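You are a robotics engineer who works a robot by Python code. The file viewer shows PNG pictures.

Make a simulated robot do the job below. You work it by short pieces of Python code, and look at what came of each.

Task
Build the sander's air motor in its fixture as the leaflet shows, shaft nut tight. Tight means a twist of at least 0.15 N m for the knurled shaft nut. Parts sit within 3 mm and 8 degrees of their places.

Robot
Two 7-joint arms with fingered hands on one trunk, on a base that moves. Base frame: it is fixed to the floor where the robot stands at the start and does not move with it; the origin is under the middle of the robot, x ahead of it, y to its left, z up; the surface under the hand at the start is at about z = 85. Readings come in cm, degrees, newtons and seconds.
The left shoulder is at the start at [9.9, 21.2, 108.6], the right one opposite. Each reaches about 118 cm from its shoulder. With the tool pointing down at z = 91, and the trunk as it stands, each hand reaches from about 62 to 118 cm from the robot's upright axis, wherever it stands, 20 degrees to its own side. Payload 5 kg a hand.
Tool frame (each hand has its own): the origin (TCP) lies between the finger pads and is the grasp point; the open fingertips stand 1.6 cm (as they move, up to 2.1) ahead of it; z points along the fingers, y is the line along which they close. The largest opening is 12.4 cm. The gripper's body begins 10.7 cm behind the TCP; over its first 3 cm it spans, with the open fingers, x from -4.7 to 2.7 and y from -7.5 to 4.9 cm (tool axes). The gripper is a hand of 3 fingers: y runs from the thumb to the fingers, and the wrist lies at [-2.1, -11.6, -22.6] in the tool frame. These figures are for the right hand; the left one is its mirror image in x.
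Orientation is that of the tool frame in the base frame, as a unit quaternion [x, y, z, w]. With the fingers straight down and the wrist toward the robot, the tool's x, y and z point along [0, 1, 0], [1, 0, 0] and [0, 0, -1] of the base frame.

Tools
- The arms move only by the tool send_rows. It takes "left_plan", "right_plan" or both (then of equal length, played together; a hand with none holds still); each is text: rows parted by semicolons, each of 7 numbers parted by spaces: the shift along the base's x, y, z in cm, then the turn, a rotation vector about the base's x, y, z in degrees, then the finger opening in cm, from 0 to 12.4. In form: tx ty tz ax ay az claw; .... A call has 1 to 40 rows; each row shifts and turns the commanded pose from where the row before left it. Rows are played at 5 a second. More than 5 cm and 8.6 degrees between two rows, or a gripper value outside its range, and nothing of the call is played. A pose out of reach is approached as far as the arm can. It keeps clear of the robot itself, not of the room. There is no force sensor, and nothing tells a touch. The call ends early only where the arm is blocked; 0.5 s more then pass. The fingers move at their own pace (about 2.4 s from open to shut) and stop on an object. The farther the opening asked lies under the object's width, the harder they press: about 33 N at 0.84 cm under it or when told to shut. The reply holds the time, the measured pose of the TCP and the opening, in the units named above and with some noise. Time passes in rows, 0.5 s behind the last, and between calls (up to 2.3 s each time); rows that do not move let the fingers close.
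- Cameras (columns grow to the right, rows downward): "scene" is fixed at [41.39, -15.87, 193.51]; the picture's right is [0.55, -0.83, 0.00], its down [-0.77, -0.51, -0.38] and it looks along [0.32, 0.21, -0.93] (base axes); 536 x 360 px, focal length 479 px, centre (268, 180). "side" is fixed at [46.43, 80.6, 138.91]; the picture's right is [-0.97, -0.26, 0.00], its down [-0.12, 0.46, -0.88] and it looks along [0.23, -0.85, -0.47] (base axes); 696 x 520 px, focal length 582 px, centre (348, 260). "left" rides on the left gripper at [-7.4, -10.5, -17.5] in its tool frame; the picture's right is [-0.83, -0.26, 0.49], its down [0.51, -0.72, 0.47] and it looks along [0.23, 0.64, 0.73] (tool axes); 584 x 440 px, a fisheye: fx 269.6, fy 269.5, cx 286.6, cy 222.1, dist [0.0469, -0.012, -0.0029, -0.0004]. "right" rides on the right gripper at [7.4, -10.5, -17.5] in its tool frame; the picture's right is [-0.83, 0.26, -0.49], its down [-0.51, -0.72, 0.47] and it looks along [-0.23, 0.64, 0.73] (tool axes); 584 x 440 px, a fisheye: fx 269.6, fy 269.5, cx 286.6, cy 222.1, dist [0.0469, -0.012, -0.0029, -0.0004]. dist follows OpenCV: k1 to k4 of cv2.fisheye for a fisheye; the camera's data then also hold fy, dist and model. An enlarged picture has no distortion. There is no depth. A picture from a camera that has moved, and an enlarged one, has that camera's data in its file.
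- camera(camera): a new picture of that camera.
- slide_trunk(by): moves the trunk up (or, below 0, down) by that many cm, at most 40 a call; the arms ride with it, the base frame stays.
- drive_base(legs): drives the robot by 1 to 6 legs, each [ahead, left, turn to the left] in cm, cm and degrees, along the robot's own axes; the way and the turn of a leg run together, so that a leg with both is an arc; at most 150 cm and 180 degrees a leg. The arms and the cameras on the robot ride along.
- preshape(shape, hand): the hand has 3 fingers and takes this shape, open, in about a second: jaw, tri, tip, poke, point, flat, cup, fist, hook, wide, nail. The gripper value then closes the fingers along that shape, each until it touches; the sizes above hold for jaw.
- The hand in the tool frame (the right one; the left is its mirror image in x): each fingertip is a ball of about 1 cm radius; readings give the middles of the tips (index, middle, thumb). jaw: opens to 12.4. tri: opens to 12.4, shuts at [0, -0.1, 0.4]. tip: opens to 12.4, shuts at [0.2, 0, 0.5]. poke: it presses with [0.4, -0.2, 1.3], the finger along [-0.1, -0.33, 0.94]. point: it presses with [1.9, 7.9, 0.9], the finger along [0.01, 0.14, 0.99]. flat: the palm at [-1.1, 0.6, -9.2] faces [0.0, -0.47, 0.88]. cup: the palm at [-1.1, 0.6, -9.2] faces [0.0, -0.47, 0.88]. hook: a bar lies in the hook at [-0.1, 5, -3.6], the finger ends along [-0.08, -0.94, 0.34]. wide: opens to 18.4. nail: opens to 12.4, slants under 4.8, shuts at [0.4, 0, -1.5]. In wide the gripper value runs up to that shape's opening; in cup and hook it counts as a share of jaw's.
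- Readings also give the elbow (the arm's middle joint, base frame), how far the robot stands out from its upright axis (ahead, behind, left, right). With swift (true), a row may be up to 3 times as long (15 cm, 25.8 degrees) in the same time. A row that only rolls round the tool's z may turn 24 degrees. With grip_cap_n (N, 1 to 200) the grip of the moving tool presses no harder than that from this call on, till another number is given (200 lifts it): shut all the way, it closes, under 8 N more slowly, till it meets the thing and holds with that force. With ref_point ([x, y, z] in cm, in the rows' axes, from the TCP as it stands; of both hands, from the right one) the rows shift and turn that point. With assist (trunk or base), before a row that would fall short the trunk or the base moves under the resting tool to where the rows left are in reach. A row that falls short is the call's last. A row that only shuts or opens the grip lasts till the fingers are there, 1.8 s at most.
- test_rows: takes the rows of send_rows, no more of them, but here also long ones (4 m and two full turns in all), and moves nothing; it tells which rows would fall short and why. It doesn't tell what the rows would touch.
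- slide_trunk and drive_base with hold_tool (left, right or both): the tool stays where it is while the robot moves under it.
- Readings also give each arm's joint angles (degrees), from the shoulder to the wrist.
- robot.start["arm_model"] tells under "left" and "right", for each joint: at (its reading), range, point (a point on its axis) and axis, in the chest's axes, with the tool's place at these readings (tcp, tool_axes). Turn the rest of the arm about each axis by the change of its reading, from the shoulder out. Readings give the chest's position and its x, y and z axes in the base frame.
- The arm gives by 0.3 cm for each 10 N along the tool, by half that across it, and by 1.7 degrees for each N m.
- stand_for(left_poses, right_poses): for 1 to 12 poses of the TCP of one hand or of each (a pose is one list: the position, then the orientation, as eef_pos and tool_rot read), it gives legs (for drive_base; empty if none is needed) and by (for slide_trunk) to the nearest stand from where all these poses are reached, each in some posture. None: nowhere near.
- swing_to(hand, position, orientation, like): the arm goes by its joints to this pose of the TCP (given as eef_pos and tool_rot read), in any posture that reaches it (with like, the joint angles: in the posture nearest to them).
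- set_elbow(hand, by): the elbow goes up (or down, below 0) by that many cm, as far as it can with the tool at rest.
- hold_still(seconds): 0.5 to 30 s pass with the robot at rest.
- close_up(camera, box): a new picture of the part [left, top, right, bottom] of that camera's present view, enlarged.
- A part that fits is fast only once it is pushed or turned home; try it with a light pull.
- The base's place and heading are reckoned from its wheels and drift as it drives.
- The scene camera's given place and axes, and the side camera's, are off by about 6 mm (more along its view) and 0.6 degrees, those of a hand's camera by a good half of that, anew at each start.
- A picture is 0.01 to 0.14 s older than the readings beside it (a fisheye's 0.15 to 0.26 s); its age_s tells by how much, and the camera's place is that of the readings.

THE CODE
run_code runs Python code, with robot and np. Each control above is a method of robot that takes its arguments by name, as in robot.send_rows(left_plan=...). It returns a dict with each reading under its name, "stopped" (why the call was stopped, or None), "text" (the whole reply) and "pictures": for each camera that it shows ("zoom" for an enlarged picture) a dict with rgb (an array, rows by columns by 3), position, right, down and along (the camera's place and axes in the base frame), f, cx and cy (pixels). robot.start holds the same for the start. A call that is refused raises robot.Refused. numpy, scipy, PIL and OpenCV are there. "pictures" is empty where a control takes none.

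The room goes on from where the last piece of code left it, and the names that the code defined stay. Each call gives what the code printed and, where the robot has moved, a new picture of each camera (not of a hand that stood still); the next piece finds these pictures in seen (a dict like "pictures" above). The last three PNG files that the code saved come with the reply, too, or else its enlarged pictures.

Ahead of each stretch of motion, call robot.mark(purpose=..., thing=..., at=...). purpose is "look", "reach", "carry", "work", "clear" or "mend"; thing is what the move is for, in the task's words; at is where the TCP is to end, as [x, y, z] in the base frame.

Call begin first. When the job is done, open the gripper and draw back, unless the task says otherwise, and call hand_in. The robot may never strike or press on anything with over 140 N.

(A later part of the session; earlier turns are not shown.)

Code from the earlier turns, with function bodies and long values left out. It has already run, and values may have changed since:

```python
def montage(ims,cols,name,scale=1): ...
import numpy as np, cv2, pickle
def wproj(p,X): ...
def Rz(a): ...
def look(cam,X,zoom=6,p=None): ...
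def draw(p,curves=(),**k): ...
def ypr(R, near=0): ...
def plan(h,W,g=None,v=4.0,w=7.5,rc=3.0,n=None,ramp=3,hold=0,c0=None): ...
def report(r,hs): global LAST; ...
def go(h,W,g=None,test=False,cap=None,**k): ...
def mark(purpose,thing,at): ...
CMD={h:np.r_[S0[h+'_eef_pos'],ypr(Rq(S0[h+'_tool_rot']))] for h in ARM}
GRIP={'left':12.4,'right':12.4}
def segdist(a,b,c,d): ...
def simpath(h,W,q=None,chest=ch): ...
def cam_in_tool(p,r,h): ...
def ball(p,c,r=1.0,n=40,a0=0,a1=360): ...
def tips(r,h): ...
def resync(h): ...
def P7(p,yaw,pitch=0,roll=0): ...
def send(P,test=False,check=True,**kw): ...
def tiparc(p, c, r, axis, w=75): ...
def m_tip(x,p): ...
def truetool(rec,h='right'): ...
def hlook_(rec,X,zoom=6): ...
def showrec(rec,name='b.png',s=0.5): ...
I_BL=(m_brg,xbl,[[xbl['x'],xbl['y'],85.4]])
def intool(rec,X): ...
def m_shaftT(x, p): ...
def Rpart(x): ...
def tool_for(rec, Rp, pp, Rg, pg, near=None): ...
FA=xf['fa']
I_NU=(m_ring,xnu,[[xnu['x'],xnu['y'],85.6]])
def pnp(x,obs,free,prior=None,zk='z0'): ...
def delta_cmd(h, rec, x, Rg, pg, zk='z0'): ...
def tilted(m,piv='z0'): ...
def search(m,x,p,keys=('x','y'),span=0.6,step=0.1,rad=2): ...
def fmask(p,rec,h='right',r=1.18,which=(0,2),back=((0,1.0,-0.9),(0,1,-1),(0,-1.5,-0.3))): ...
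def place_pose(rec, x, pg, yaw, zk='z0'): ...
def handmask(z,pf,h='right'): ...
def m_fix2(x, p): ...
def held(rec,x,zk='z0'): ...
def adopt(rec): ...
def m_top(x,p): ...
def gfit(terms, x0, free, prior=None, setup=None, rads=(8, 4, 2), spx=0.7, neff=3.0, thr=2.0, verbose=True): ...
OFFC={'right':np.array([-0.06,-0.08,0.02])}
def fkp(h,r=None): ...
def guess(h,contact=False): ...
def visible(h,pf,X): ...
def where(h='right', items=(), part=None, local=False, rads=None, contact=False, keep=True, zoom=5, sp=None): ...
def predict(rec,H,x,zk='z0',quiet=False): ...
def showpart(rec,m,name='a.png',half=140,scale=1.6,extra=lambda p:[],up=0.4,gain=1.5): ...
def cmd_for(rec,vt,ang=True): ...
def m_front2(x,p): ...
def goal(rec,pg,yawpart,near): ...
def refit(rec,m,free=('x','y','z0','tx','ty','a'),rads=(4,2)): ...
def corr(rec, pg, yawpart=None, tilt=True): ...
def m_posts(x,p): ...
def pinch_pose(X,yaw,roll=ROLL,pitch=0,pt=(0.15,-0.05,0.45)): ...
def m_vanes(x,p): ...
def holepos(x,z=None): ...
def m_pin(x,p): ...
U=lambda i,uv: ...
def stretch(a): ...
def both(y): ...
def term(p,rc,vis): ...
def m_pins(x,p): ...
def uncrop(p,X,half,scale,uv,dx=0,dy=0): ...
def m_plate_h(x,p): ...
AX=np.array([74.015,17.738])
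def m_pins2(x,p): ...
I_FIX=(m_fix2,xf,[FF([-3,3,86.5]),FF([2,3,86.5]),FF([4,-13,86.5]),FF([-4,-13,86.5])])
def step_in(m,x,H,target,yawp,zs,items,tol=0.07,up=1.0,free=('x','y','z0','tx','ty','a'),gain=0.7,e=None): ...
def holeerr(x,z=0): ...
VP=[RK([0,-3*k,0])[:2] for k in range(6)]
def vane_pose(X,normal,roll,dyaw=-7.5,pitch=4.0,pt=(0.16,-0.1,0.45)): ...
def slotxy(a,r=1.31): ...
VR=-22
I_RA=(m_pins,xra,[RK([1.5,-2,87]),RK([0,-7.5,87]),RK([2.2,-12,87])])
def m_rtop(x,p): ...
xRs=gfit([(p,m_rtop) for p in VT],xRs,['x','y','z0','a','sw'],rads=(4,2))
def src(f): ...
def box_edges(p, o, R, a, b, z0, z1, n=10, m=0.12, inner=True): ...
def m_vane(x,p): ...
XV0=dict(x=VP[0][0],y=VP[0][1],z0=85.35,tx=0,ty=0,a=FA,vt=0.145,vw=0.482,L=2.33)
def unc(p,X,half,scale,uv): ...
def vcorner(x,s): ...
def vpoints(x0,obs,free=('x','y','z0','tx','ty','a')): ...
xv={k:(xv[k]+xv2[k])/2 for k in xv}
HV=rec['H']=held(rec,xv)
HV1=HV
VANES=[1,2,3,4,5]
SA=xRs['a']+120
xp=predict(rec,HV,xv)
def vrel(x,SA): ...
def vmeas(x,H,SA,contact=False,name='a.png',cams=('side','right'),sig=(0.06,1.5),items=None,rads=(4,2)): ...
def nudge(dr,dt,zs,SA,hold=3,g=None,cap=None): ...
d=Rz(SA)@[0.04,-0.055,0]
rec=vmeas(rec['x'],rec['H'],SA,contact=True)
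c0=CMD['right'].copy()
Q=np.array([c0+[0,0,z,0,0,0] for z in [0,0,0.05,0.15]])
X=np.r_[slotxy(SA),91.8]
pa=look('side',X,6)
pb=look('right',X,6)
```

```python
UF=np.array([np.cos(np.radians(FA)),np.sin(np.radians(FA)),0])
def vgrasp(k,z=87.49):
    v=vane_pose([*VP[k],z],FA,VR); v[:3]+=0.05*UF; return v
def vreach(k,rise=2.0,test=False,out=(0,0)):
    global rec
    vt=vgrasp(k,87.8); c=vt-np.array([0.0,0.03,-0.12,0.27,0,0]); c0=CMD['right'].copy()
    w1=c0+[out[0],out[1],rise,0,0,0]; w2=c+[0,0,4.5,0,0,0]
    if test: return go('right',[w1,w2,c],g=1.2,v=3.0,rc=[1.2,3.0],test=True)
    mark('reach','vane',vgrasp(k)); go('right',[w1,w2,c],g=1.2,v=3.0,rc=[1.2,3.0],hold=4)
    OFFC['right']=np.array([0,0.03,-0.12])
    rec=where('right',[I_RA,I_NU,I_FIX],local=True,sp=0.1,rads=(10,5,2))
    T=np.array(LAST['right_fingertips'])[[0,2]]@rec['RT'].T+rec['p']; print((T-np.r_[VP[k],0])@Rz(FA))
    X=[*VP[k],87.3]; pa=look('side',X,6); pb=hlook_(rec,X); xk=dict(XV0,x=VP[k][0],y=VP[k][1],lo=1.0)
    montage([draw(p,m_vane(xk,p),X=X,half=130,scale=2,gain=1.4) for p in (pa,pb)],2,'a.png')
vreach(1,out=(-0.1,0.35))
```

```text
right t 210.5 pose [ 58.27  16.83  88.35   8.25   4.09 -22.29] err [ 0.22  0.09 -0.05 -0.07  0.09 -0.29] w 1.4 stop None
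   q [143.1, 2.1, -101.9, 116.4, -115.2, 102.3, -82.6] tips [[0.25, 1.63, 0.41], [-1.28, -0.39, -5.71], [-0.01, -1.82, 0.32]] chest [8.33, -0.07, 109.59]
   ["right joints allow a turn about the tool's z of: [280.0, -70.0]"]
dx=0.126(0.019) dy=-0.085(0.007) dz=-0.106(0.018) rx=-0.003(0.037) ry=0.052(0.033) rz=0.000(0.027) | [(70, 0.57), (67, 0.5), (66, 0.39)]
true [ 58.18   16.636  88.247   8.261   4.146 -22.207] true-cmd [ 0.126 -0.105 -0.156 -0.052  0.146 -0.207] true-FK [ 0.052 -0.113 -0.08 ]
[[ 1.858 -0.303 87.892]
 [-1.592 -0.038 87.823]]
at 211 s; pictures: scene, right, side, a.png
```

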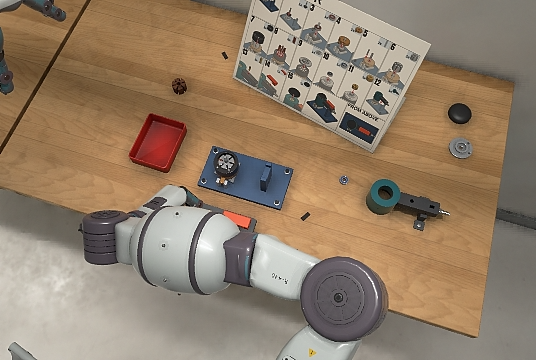

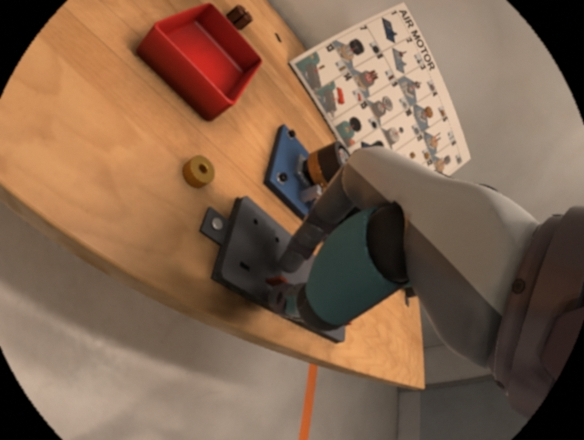

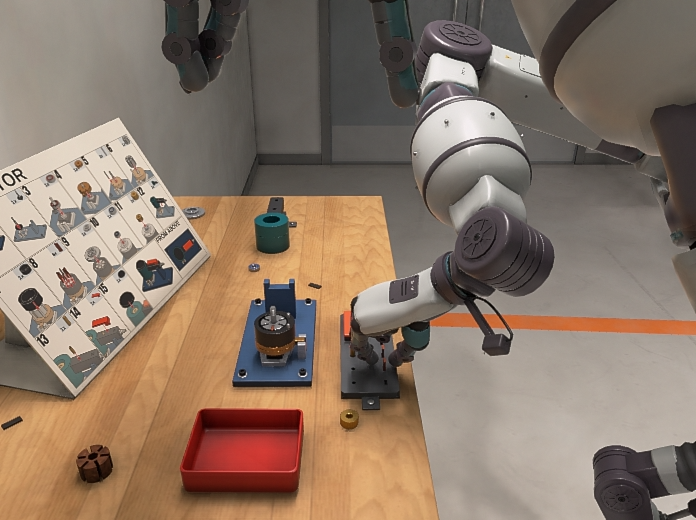

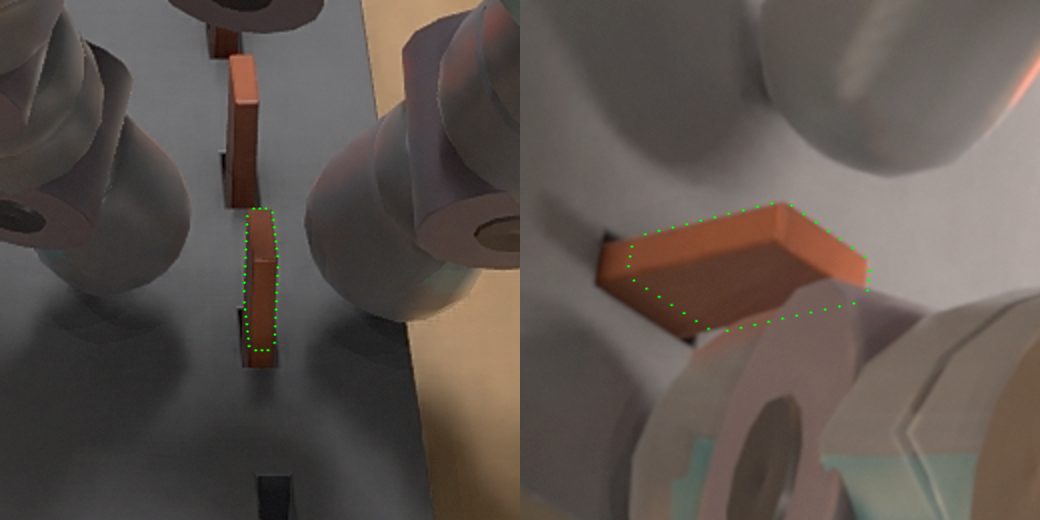

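```python
def vpinch(k):
    global rec
    c=cmd_for(rec,vgrasp(k,87.5)); c[3:]=CMD['right'][3:]; c0=CMD['right'].copy()
    Q=np.array([c0+(c-c0)*s for s in (0.6,1,1,1,1,1,1)])
    send({'right':(Q,np.array([1.2,1.2,0,0,0,0,0]))},grip_cap_n=4)
    rec=where('right',[I_RA,I_NU,I_FIX],local=True,sp=0.08,rads=(8,4,2),contact=True)
    T=np.array(LAST['right_fingertips'])[[0,2]]@rec['RT'].T+rec['p']; print((T-np.r_[VP[k],0])@Rz(FA))
    X=[*VP[k],87.3]; pa=look('side',X,6); pb=hlook_(rec,X); xk=dict(XV0,x=VP[k][0],y=VP[k][1],lo=1.0)
    montage([draw(p,m_vane(xk,p),X=X,half=130,scale=2,gain=1.4) for p in (pa,pb)],2,'a.png')
vpinch(1)
```

```text
right t 212.8 pose [ 57.96  17.16  88.01   8.32   4.   -22.22] err [ 0.03  0.28 -0.13  0.   -0.   -0.22] w 0.26 stop None
   q [142.8, 1.7, -102.0, 116.2, -115.2, 102.3, -82.3] tips [[0.38, 0.67, 0.4], [-1.34, -0.44, -6.63], [-0.02, -1.4, 0.39]] chest [8.31, -0.07, 109.59]
   ["right joints allow a turn about the tool's z of: [280.0, -70.0]"]
dx=-0.018(0.022) dy=-0.007(0.008) dz=0.044(0.019) rx=-0.016(0.038) ry=0.024(0.033) rz=0.033(0.028) | [(69, 0.56), (65, 0.46), (65, 0.45)]
true [ 57.951  16.902  87.941   8.216   4.065 -22.216] true-cmd [ 0.024  0.027 -0.198 -0.097  0.065 -0.216] true-FK [ 0.034 -0.12  -0.037]
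[[ 0.783  0.268 87.476]
 [-1.324  0.189 87.489]]
at 213 s; pictures: scene, right, side, a.png
```

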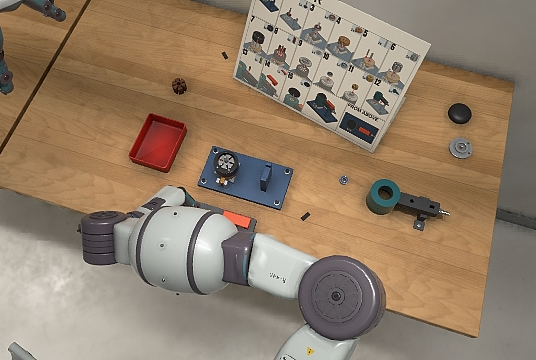

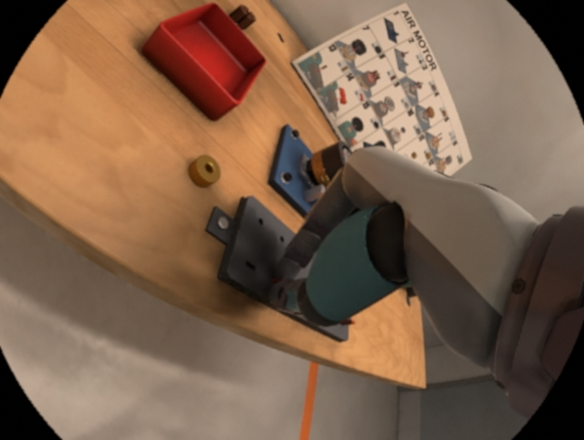

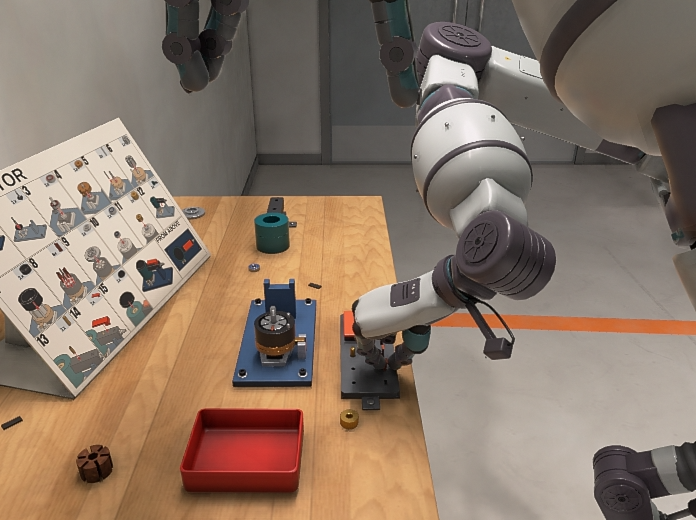

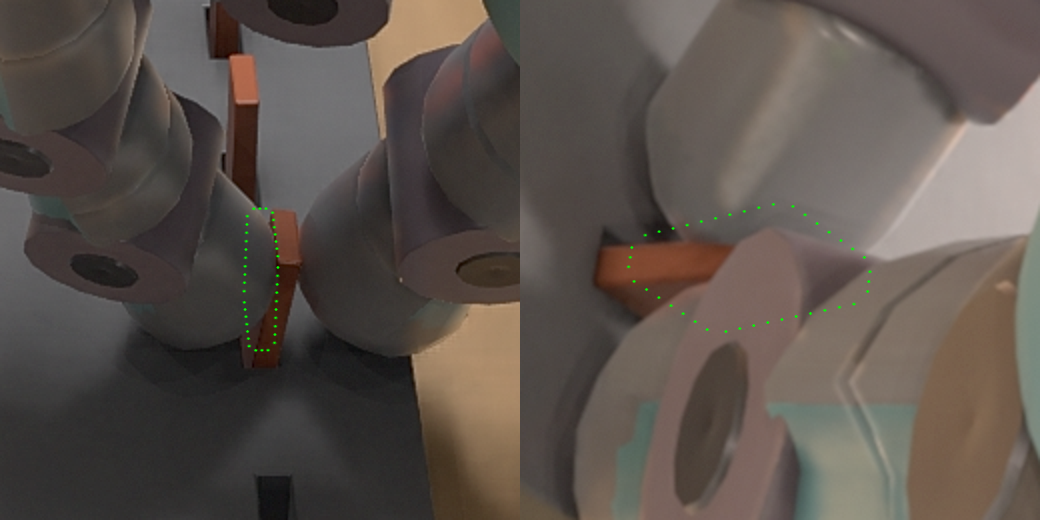

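```python
def vtrue(H,pg,normal,near):
    # true tool pose that puts the vane's foot at pg, plumb, with that normal
    RT=Rz(normal)@H[1].T; return np.r_[np.array(pg)-RT@H[0],ypr(RT,near)]
def vcarry(k,SA,normal,zh=93.6,r=1.36,test=False,H=None,sh=0.2):
    global rec
    H=H or HV1; pg=np.r_[slotxy(SA,r),zh]; vt=vtrue(H,pg,normal,normal-8); c=vt-np.array([-0.02,0.0,-0.08,0.15,-0.1,-0.15]); c0=CMD['right'].copy()
    Q0=np.array([c0+np.r_[a*sh*UF+[0,0,z],0,0,0] for a,z in [(0.5,0.02),(0.9,0.08),(1,0.25),(1,0.55),(1,1.0),(1,1.6)]])
    w1=Q0[-1].copy(); w1[2]=c[2]+0.8; w1[:2]+=0.12*(c-c0)[:2]; w1[3:]+=0.2*(c-c0)[3:]
    w2=c.copy(); w2[2]+=1.0; w2[:2]-=0.1*(c-c0)[:2]
    Q1,_=plan('right',[w1,w2,c],g=0,v=2.2,w=5,rc=[4,1.5],hold=5,c0=Q0[-1]); Q=np.r_[Q0,Q1]
    if test: return send({'right':(Q,np.zeros(len(Q)))},test=True)
    mark('carry','vane',vt-[0,0,zh-91.35,0,0,0]); send({'right':(Q,np.zeros(len(Q)))},grip_cap_n=4)
    if k in VANES: VANES.remove(k)
    OFFC['right']=np.array([-0.02,0,-0.08])
    rec=where('right',[I_FIX,I_RA,I_NU,I_BL,(m_rtop,xRs,[[*AX[:2],91.8]],1)],sp=0.1,rads=(10,5,2))
    xp=predict(rec,H,xv); X=np.array([xp['x'],xp['y'],xp['z0']+0.8]); rec['x']=xp
    rec['pv']=[look('side',X,6),hlook_(rec,X)]; rec['X']=X
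    montage([draw(p,m_vane(xp,p)+m_rtop(xRs,p),X=X,half=120,scale=3,gain=1.4) for p in rec['pv']],2,'a.png')
SA=xRs['a']+300
vcarry(1,SA,SA-270,zh=93.75)
```

```text
right t 217.7 pose [ 74.52  16.77  96.24   7.12   9.79 -18.53] err [ 0.09  0.32 -0.21  0.28 -0.03 -0.22] w 0.05 stop None
   q [145.5, 7.1, -100.7, 100.8, -120.9, 92.0, -97.6] tips [[0.41, 0.59, 0.47], [-1.26, -0.38, -6.65], [-0.01, -1.27, 0.34]] chest [8.34, -0.07, 109.59]
   ["right joints allow a turn about the tool's z of: [290.0, -60.0]"]
dx=0.015(0.007) dy=0.030(0.004) dz=-0.001(0.005) rx=0.073(0.024) ry=-0.053(0.041) rz=-0.011(0.016) | [(26, 0.4), (53, 0.52), (32, 0.21), (49, 1.04), (139, 0.55)]
true [ 74.434  16.533  96.306   7.148   9.822 -18.502] true-cmd [ 0.007  0.087 -0.14   0.304 -0.001 -0.195] true-FK [ 0.032 -0.174  0.05 ]
held part at [74.378 16.492 93.69 ] tilt -0.03 -0.10 yaw 15.38
at 218 s; pictures: scene, right, side, a.png
```

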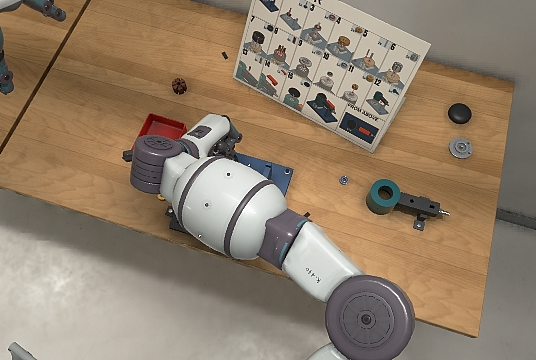

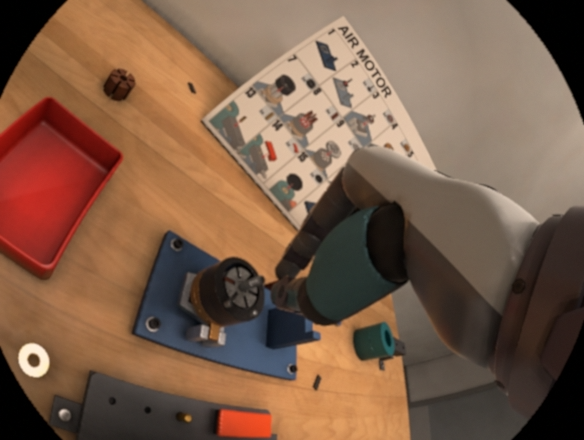

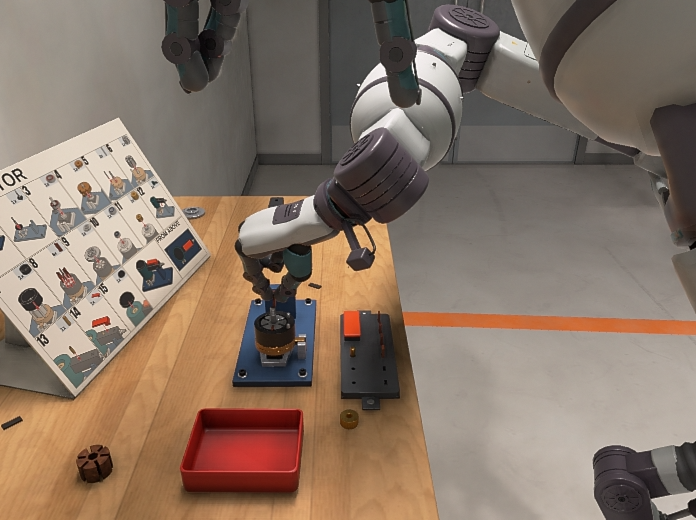

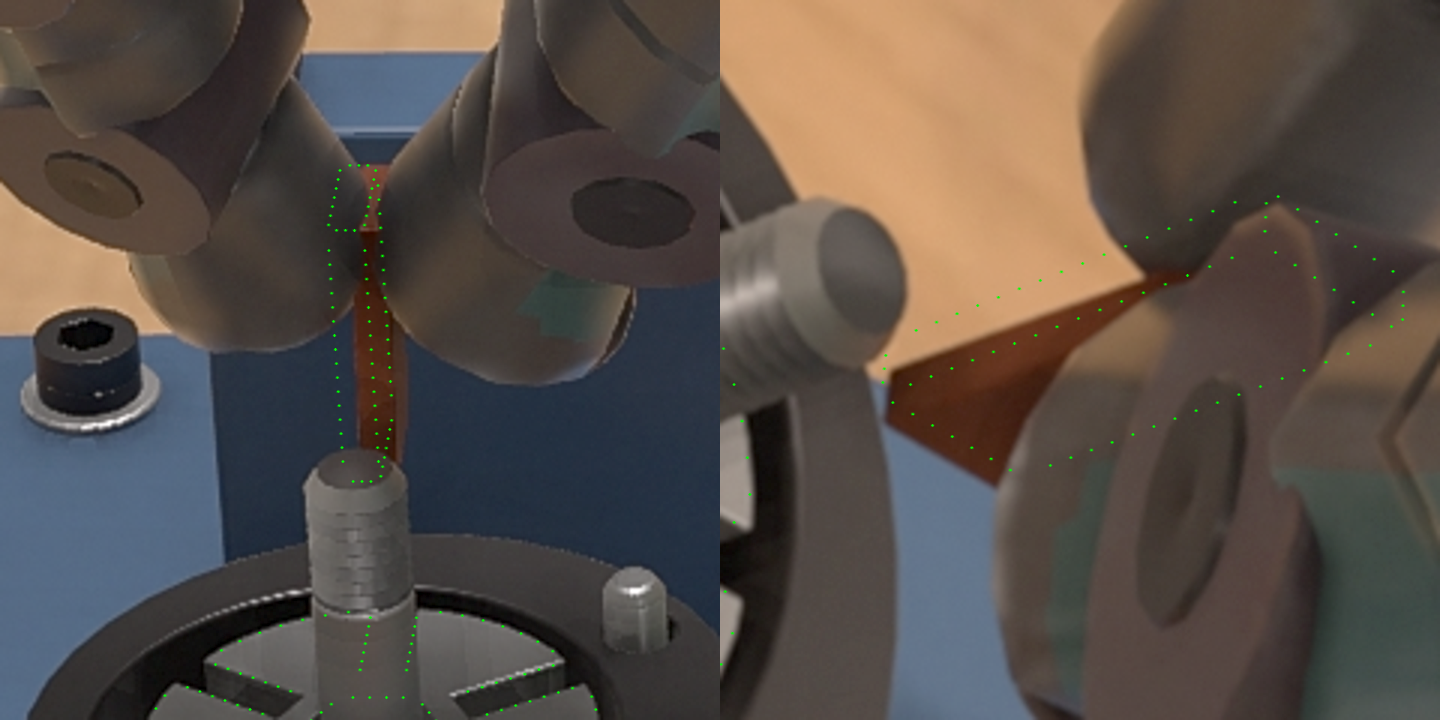

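```python
def redscore(p):
    a=p['rgb'].astype(float)+6; return np.clip((a[...,0]/a[...,1]-1.55)/0.45,0,1)
def vsil(x,p):
    C=np.array([vcorner(x,(a,b,c)) for a in (-1,1) for b in (-1,1) for c in (0,1)]); M=np.zeros(p['rgb'].shape[:2],np.uint8)
    cv2.fillConvexPoly(M,cv2.convexHull(np.round((wproj(p,C)-0.5)*16).astype(np.int32)),255,cv2.LINE_AA,4); return M/255.
def vfit(rec,SA,x0=None,sig=(0.25,4),name='a.png',span=0.4,rads=(4,3,2),rf=1.08):
    x0=dict(x0 or rec['x']); pv=rec['pv']
    for p in pv: fmask(p,rec,'right',r=rf); p['red']=(2*redscore(p)-0.8)*(p['mask']==0)
    best=None; R=Rz(x0['a'])
    for dn in np.arange(-span,span+0.01,0.05):
        for dw in np.arange(-span,span+0.01,0.08):
            d=R@[dn,dw,0]; y=dict(x0,x=x0['x']+d[0],y=x0['y']+d[1]); s=sum((vsil(y,p)*p['red']).sum() for p in pv)
            if best is None or s>best[0]: best=(s,y,dn,dw)
    y0=best[1]; print('search',best[2:],int(best[0])); ks=['x','y','z0','tx','ty','a']; sg=np.array([sig[0]]*3+[sig[1]]*3)
    x=gfit([(p,m_vane) for p in pv],y0,ks,prior=lambda y:np.array([y[k]-y0[k] for k in ks])/sg,rads=rads)
    rec['x']=x; rec['H']=held(rec,x); print('in hand',rec['H'][0]); vrel(x,SA)
    X=np.array([x['x'],x['y'],x['z0']+0.9])
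    montage([draw(p,m_vane(x,p),X=X,half=100,scale=3.5,gain=1.4) for p in pv],3,name); return x
x2=vfit(rec,SA)
```

```text
search (np.float64(-0.15000000000000008), np.float64(-0.07999999999999996)) 2194
x=74.260(0.015) y=16.428(0.020) z0=93.695(0.015) tx=1.046(1.452) ty=-0.966(1.117) a=15.671(0.766) | [(33, 0.28), (21, 0.35)]
in hand [ 0.728 -0.629  2.436]
vane: r 1.316 tang -0.078 z 93.695 (above top 1.87) dyaw 0.4 tilt about radial 1.2 tang 0.8
at 218 s; pictures: none, as the robot has not moved
```

View /workdir/runs/start0/a.png

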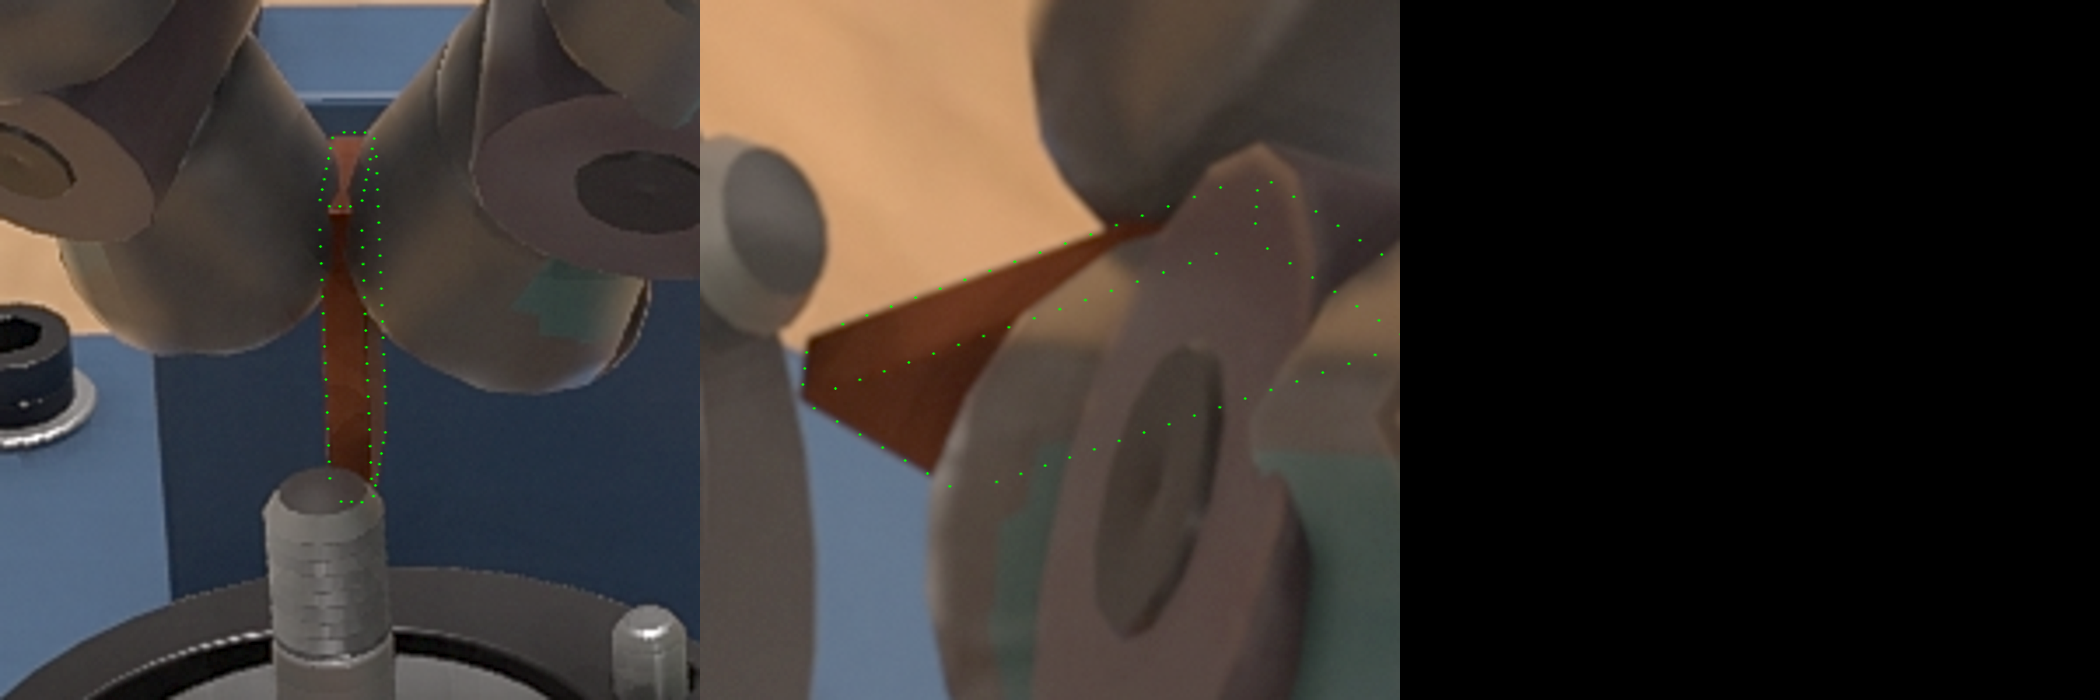

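```python
def vdown(rec,SA,r,z,tilt=False):
    x=rec['x']; d=vrel(x,SA); c0=CMD['right'].copy()
    if tilt:
        nrm=x['a']-((x['a']-SA)%180-90); c=corr(rec,np.r_[slotxy(SA,r),z],nrm)
    else: c=c0+np.r_[Rz(SA)@[r-d[0],-d[1],0]+[0,0,z-x['z0']],0,0,0]
    dz=c[2]-c0[2]; n=max(3,int(np.ceil(abs(dz)/0.38))); s=np.linspace(0,1,n+1)[1:]; sz=0.5*s+0.5*(3*s*s-2*s**3)
    Q=np.array([c0+(c-c0)*min(1,a*2.5) for a in s]); Q[:,2]=c0[2]+dz*sz; Q=np.r_[Q,[Q[-1]]*3]
    send({'right':(Q,np.zeros(len(Q)))})
vdown(rec,SA,1.46,91.97)
rec=vmeas(rec['x'],rec['H'],SA)
```

```text
vane: r 1.316 tang -0.078 z 93.695 (above top 1.87) dyaw 0.4 tilt about radial 1.2 tang 0.8
right t 219.4 pose [ 74.55  16.43  94.52   7.12   9.79 -18.53] err [ 0.01  0.1  -0.2   0.28 -0.03 -0.22] w 0.05 stop None
   q [144.5, 7.3, -101.7, 101.3, -122.1, 91.5, -96.7] tips [[0.41, 0.59, 0.47], [-1.26, -0.38, -6.65], [-0.01, -1.27, 0.34]] chest [8.34, -0.07, 109.59]
   ["right joints allow a turn about the tool's z of: [290.0, -60.0]"]
dx=-0.036(0.005) dy=-0.110(0.004) dz=-0.029(0.005) rx=-0.056(0.022) ry=0.038(0.027) rz=-0.082(0.016) p_x=74.355(0.015) p_y=16.106(0.017) p_z0=91.934(0.019) p_tx=0.492(1.239) p_ty=-0.397(0.976) p_a=17.064(0.865) | [(14, 0.63), (46, 0.73), (27, 1.16), (30, 1.51), (133, 0.81), (24, 0.79), (18, 1.01)]
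in hand [ 0.72  -0.621  2.461] was [ 0.728 -0.629  2.436]
true [ 74.52   16.22   94.565   6.956   9.751 -18.397] true-cmd [-0.021 -0.108 -0.156  0.111 -0.072 -0.09 ] true-FK [-0.016 -0.158  0.003]
vane: r 1.652 tang -0.071 z 91.934 (above top 0.11) dyaw 1.8 tilt about radial 0.5 tang 0.4
at 219 s; pictures: scene, right, side, a.png
```

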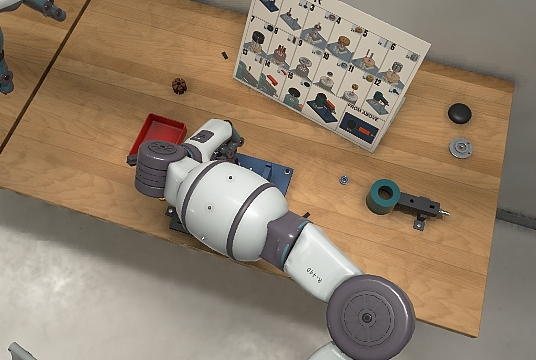

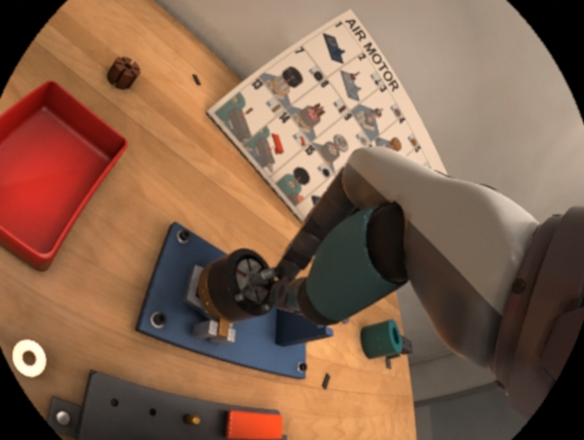

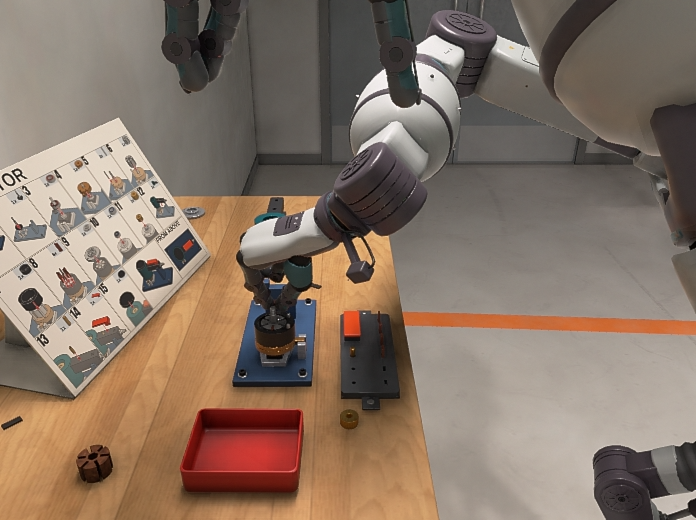

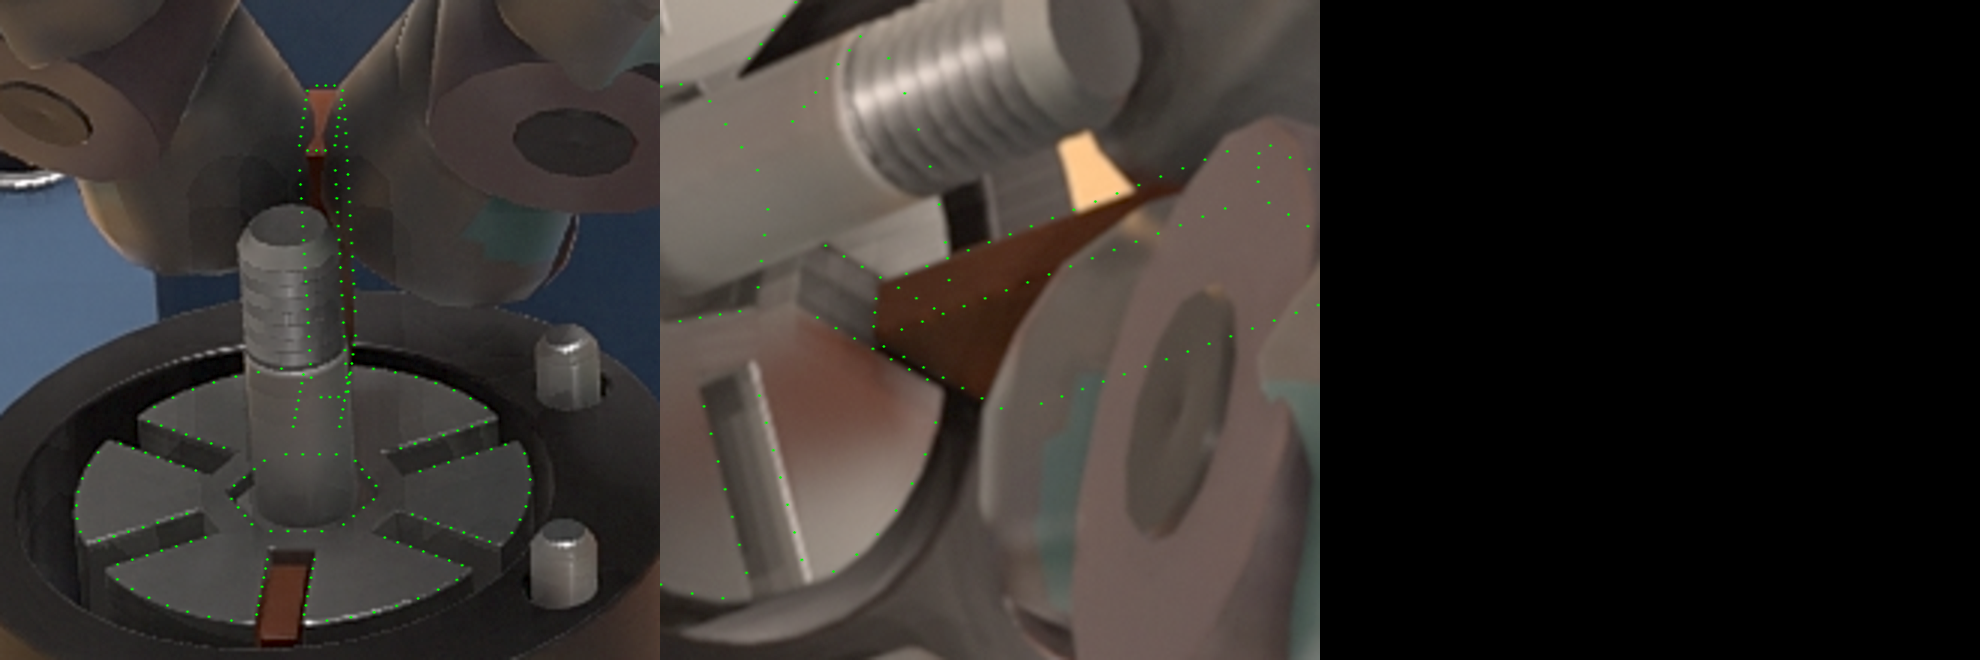

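```python
rec=vmeas(rec['x'],rec['H'],SA)
```

```text
dx=0.028(0.005) dy=-0.023(0.003) dz=-0.028(0.005) rx=-0.076(0.014) ry=0.009(0.030) rz=0.057(0.013) p_x=74.359(0.014) p_y=16.086(0.017) p_z0=91.907(0.019) p_tx=-0.409(1.220) p_ty=0.201(0.991) p_a=17.675(0.830) | [(26, 0.5), (52, 0.81), (30, 0.9), (43, 1.47), (135, 0.65), (27, 0.68), (17, 0.95)]
in hand [ 0.728 -0.643  2.454] was [ 0.72  -0.621  2.461]
true [ 74.548  16.197  94.537   7.026   9.733 -18.472] true-cmd [ 0.007 -0.131 -0.184  0.181 -0.089 -0.165] true-FK [ 0.012 -0.181 -0.024]
vane: r 1.672 tang -0.072 z 91.907 (above top 0.09) dyaw 2.4 tilt about radial -0.3 tang -0.3
at 219 s; pictures: a.png
```

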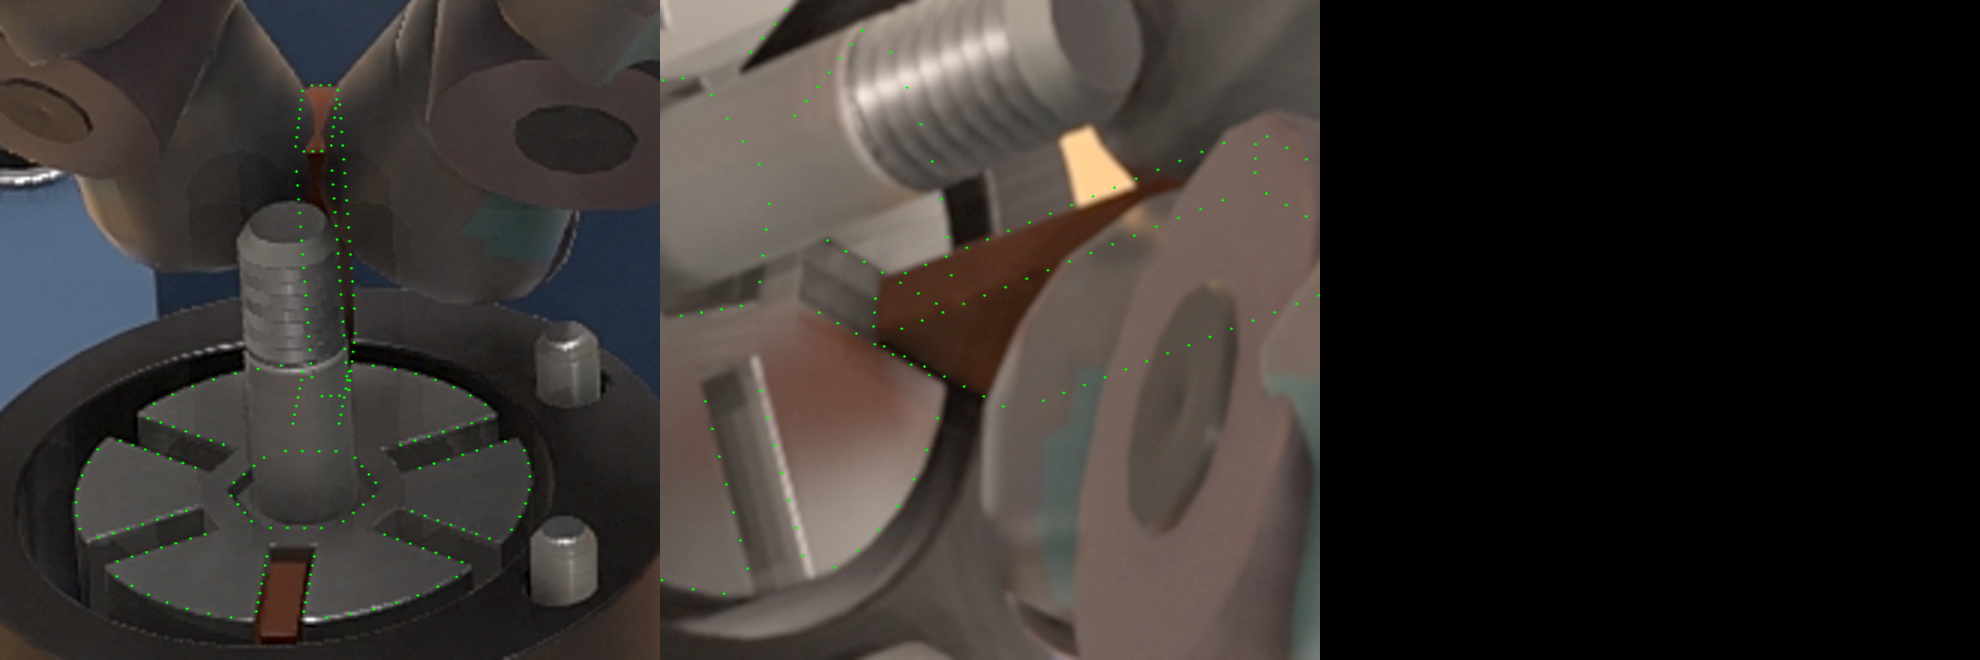

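```python
nudge(-0.2,0.07,[0.02,0.02],SA,hold=2)
rec=vmeas(rec['x'],rec['H'],SA)
```

```text
right t 220.3 pose [ 74.6   16.61  94.46   7.12   9.79 -18.53] err [ 0.04  0.07 -0.28  0.28 -0.03 -0.22] w 0.05 stop None
   q [144.4, 7.0, -101.7, 100.9, -122.1, 91.5, -96.7] tips [[0.41, 0.59, 0.47], [-1.26, -0.38, -6.65], [-0.01, -1.27, 0.34]] chest [8.33, -0.08, 109.59]
   ["right joints allow a turn about the tool's z of: [290.0, -60.0]"]
dx=0.019(0.005) dy=0.092(0.003) dz=0.011(0.004) rx=0.011(0.021) ry=0.014(0.029) rz=0.054(0.015) p_x=74.413(0.018) p_y=16.378(0.018) p_z0=91.919(0.020) p_tx=0.380(1.190) p_ty=0.005(1.079) p_a=16.569(1.041) | [(26, 0.39), (49, 0.66), (30, 0.18), (37, 1.42), (121, 0.68), (17, 0.91), (16, 0.74)]
in hand [ 0.712 -0.652  2.441] was [ 0.728 -0.643  2.454]
true [ 74.609  16.504  94.533   7.13    9.811 -18.538] true-cmd [ 0.053 -0.035 -0.208  0.285 -0.012 -0.231] true-FK [-0.009 -0.094  0.039]
vane: r 1.405 tang 0.056 z 91.919 (above top 0.10) dyaw 1.3 tilt about radial 0.1 tang 0.4
at 220 s; pictures: scene, side, a.png
```

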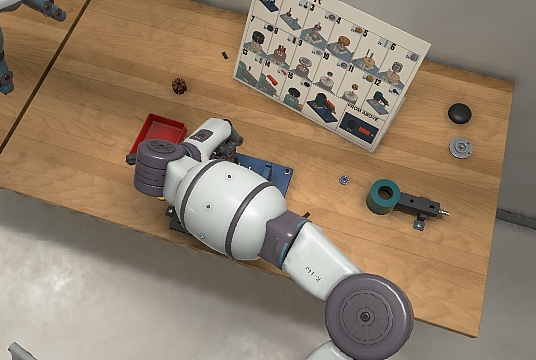

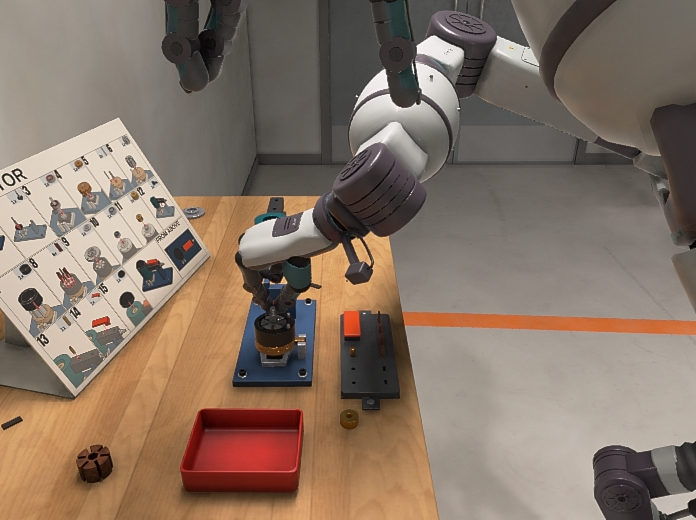

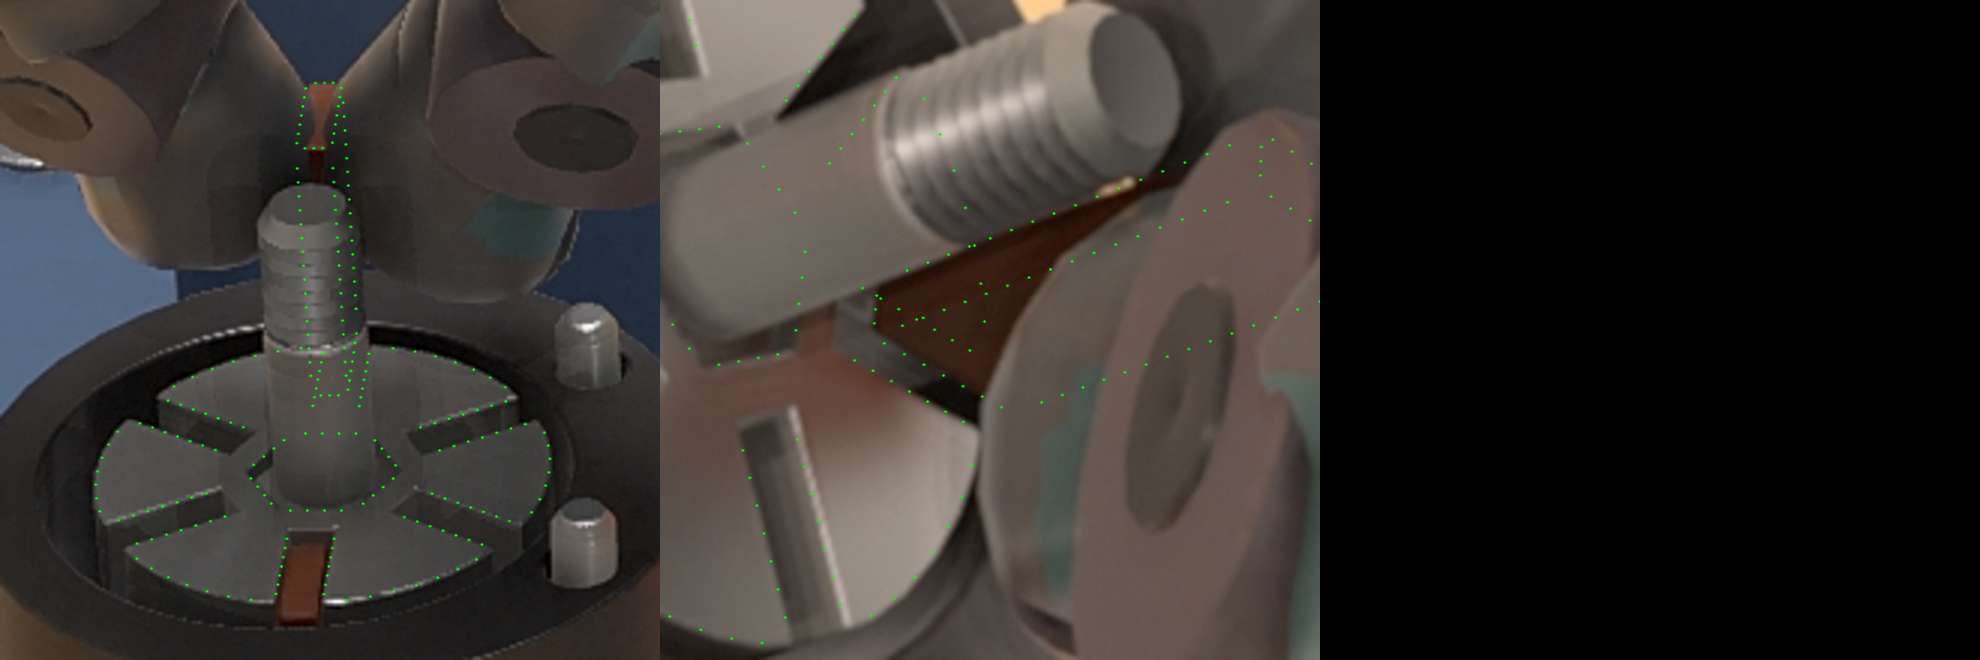

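```python
nudge(0.0,-0.03,[-0.05,-0.15,-0.25],SA,hold=2)
rec=vmeas(rec['x'],rec['H'],SA,contact=True)
```

```text
right t 221.4 pose [ 74.57  16.56  94.33   7.12   9.79 -18.53] err [ 0.04  0.03 -0.16  0.28 -0.03 -0.22] w 0.05 stop None
   q [144.3, 7.0, -101.8, 101.0, -122.2, 91.4, -96.6] tips [[0.41, 0.59, 0.47], [-1.26, -0.38, -6.65], [-0.01, -1.27, 0.34]] chest [8.33, -0.07, 109.59]
   ["right joints allow a turn about the tool's z of: [290.0, -60.0]"]
dx=0.046(0.003) dy=-0.051(0.003) dz=0.020(0.004) rx=0.088(0.021) ry=-0.005(0.024) rz=-0.023(0.015) p_x=74.389(0.017) p_y=16.343(0.017) p_z0=91.729(0.019) p_tx=0.498(1.147) p_ty=1.033(1.006) p_a=14.488(0.880) | [(26, 0.51), (48, 1.02), (30, 0.26), (45, 0.78), (120, 0.7), (15, 0.5), (17, 0.25)]
in hand [ 0.706 -0.675  2.452] was [ 0.712 -0.652  2.441]
true [ 74.607  16.48   94.356   7.146   9.763 -18.518] true-cmd [ 0.08  -0.051 -0.135  0.301 -0.06  -0.211] true-FK [ 0.037 -0.144  0.059]
vane: r 1.432 tang 0.025 z 91.729 (above top -0.09) dyaw -0.7 tilt about radial -0.9 tang 0.8
at 221 s; pictures: scene, side, a.png
```

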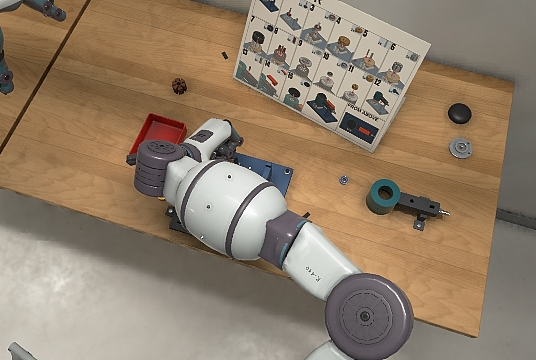

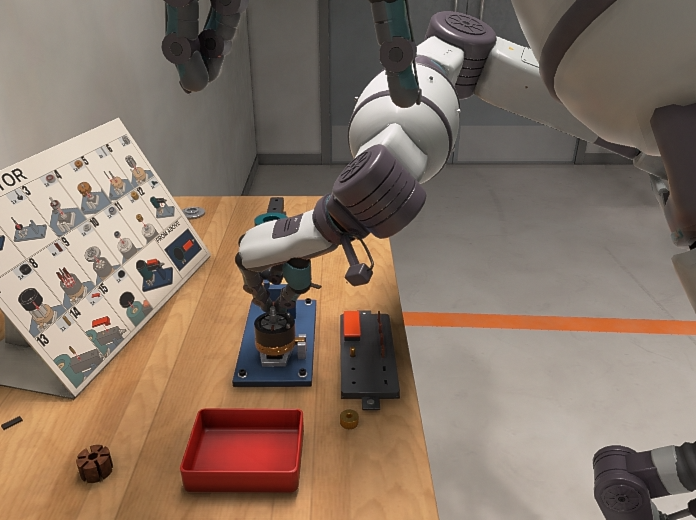

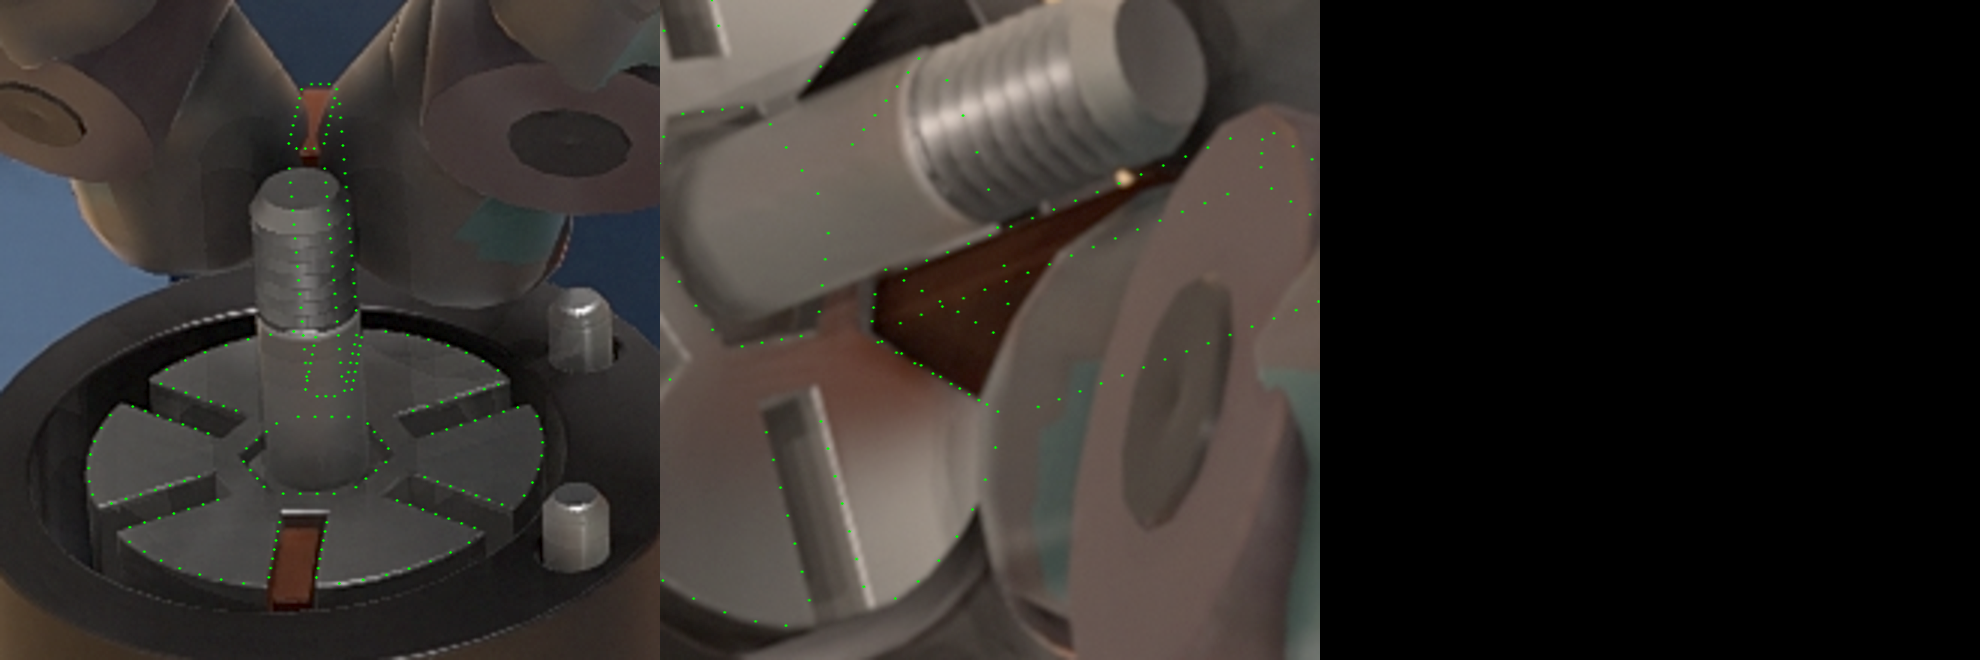

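```python
nudge(0.0,0.0,[-0.12,-0.26,-0.38],SA,hold=2)
rec=vmeas(rec['x'],rec['H'],SA,contact=True)
```

```text
right t 222.5 pose [ 74.53  16.47  94.05   7.12   9.79 -18.53] err [ 0.   -0.06 -0.06  0.28 -0.03 -0.22] w 0.05 stop None
   q [144.1, 7.0, -102.0, 101.1, -122.4, 91.4, -96.4] tips [[0.41, 0.59, 0.47], [-1.26, -0.38, -6.65], [-0.01, -1.27, 0.34]] chest [8.33, -0.07, 109.59]
   ["right joints allow a turn about the tool's z of: [290.0, -60.0]"]
dx=0.020(0.005) dy=0.042(0.004) dz=-0.061(0.005) rx=-0.069(0.025) ry=0.001(0.029) rz=0.082(0.016) p_x=74.391(0.021) p_y=16.333(0.020) p_z0=91.340(0.028) p_tx=1.482(1.283) p_ty=0.800(1.009) p_a=12.233(1.107) | [(25, 0.83), (45, 0.63), (27, 0.9), (33, 1.15), (111, 0.73), (10, 0.6), (11, 0.86)]
in hand [ 0.714 -0.672  2.426] was [ 0.706 -0.675  2.452]
true [ 74.61   16.452  93.945   7.119   9.819 -18.454] true-cmd [ 0.083 -0.079 -0.166  0.275 -0.003 -0.147] true-FK [ 0.058 -0.102 -0.001]
vane: r 1.442 tang 0.024 z 91.340 (above top -0.48) dyaw -3.0 tilt about radial -0.4 tang 1.6
at 223 s; pictures: scene, right, side, a.png
```

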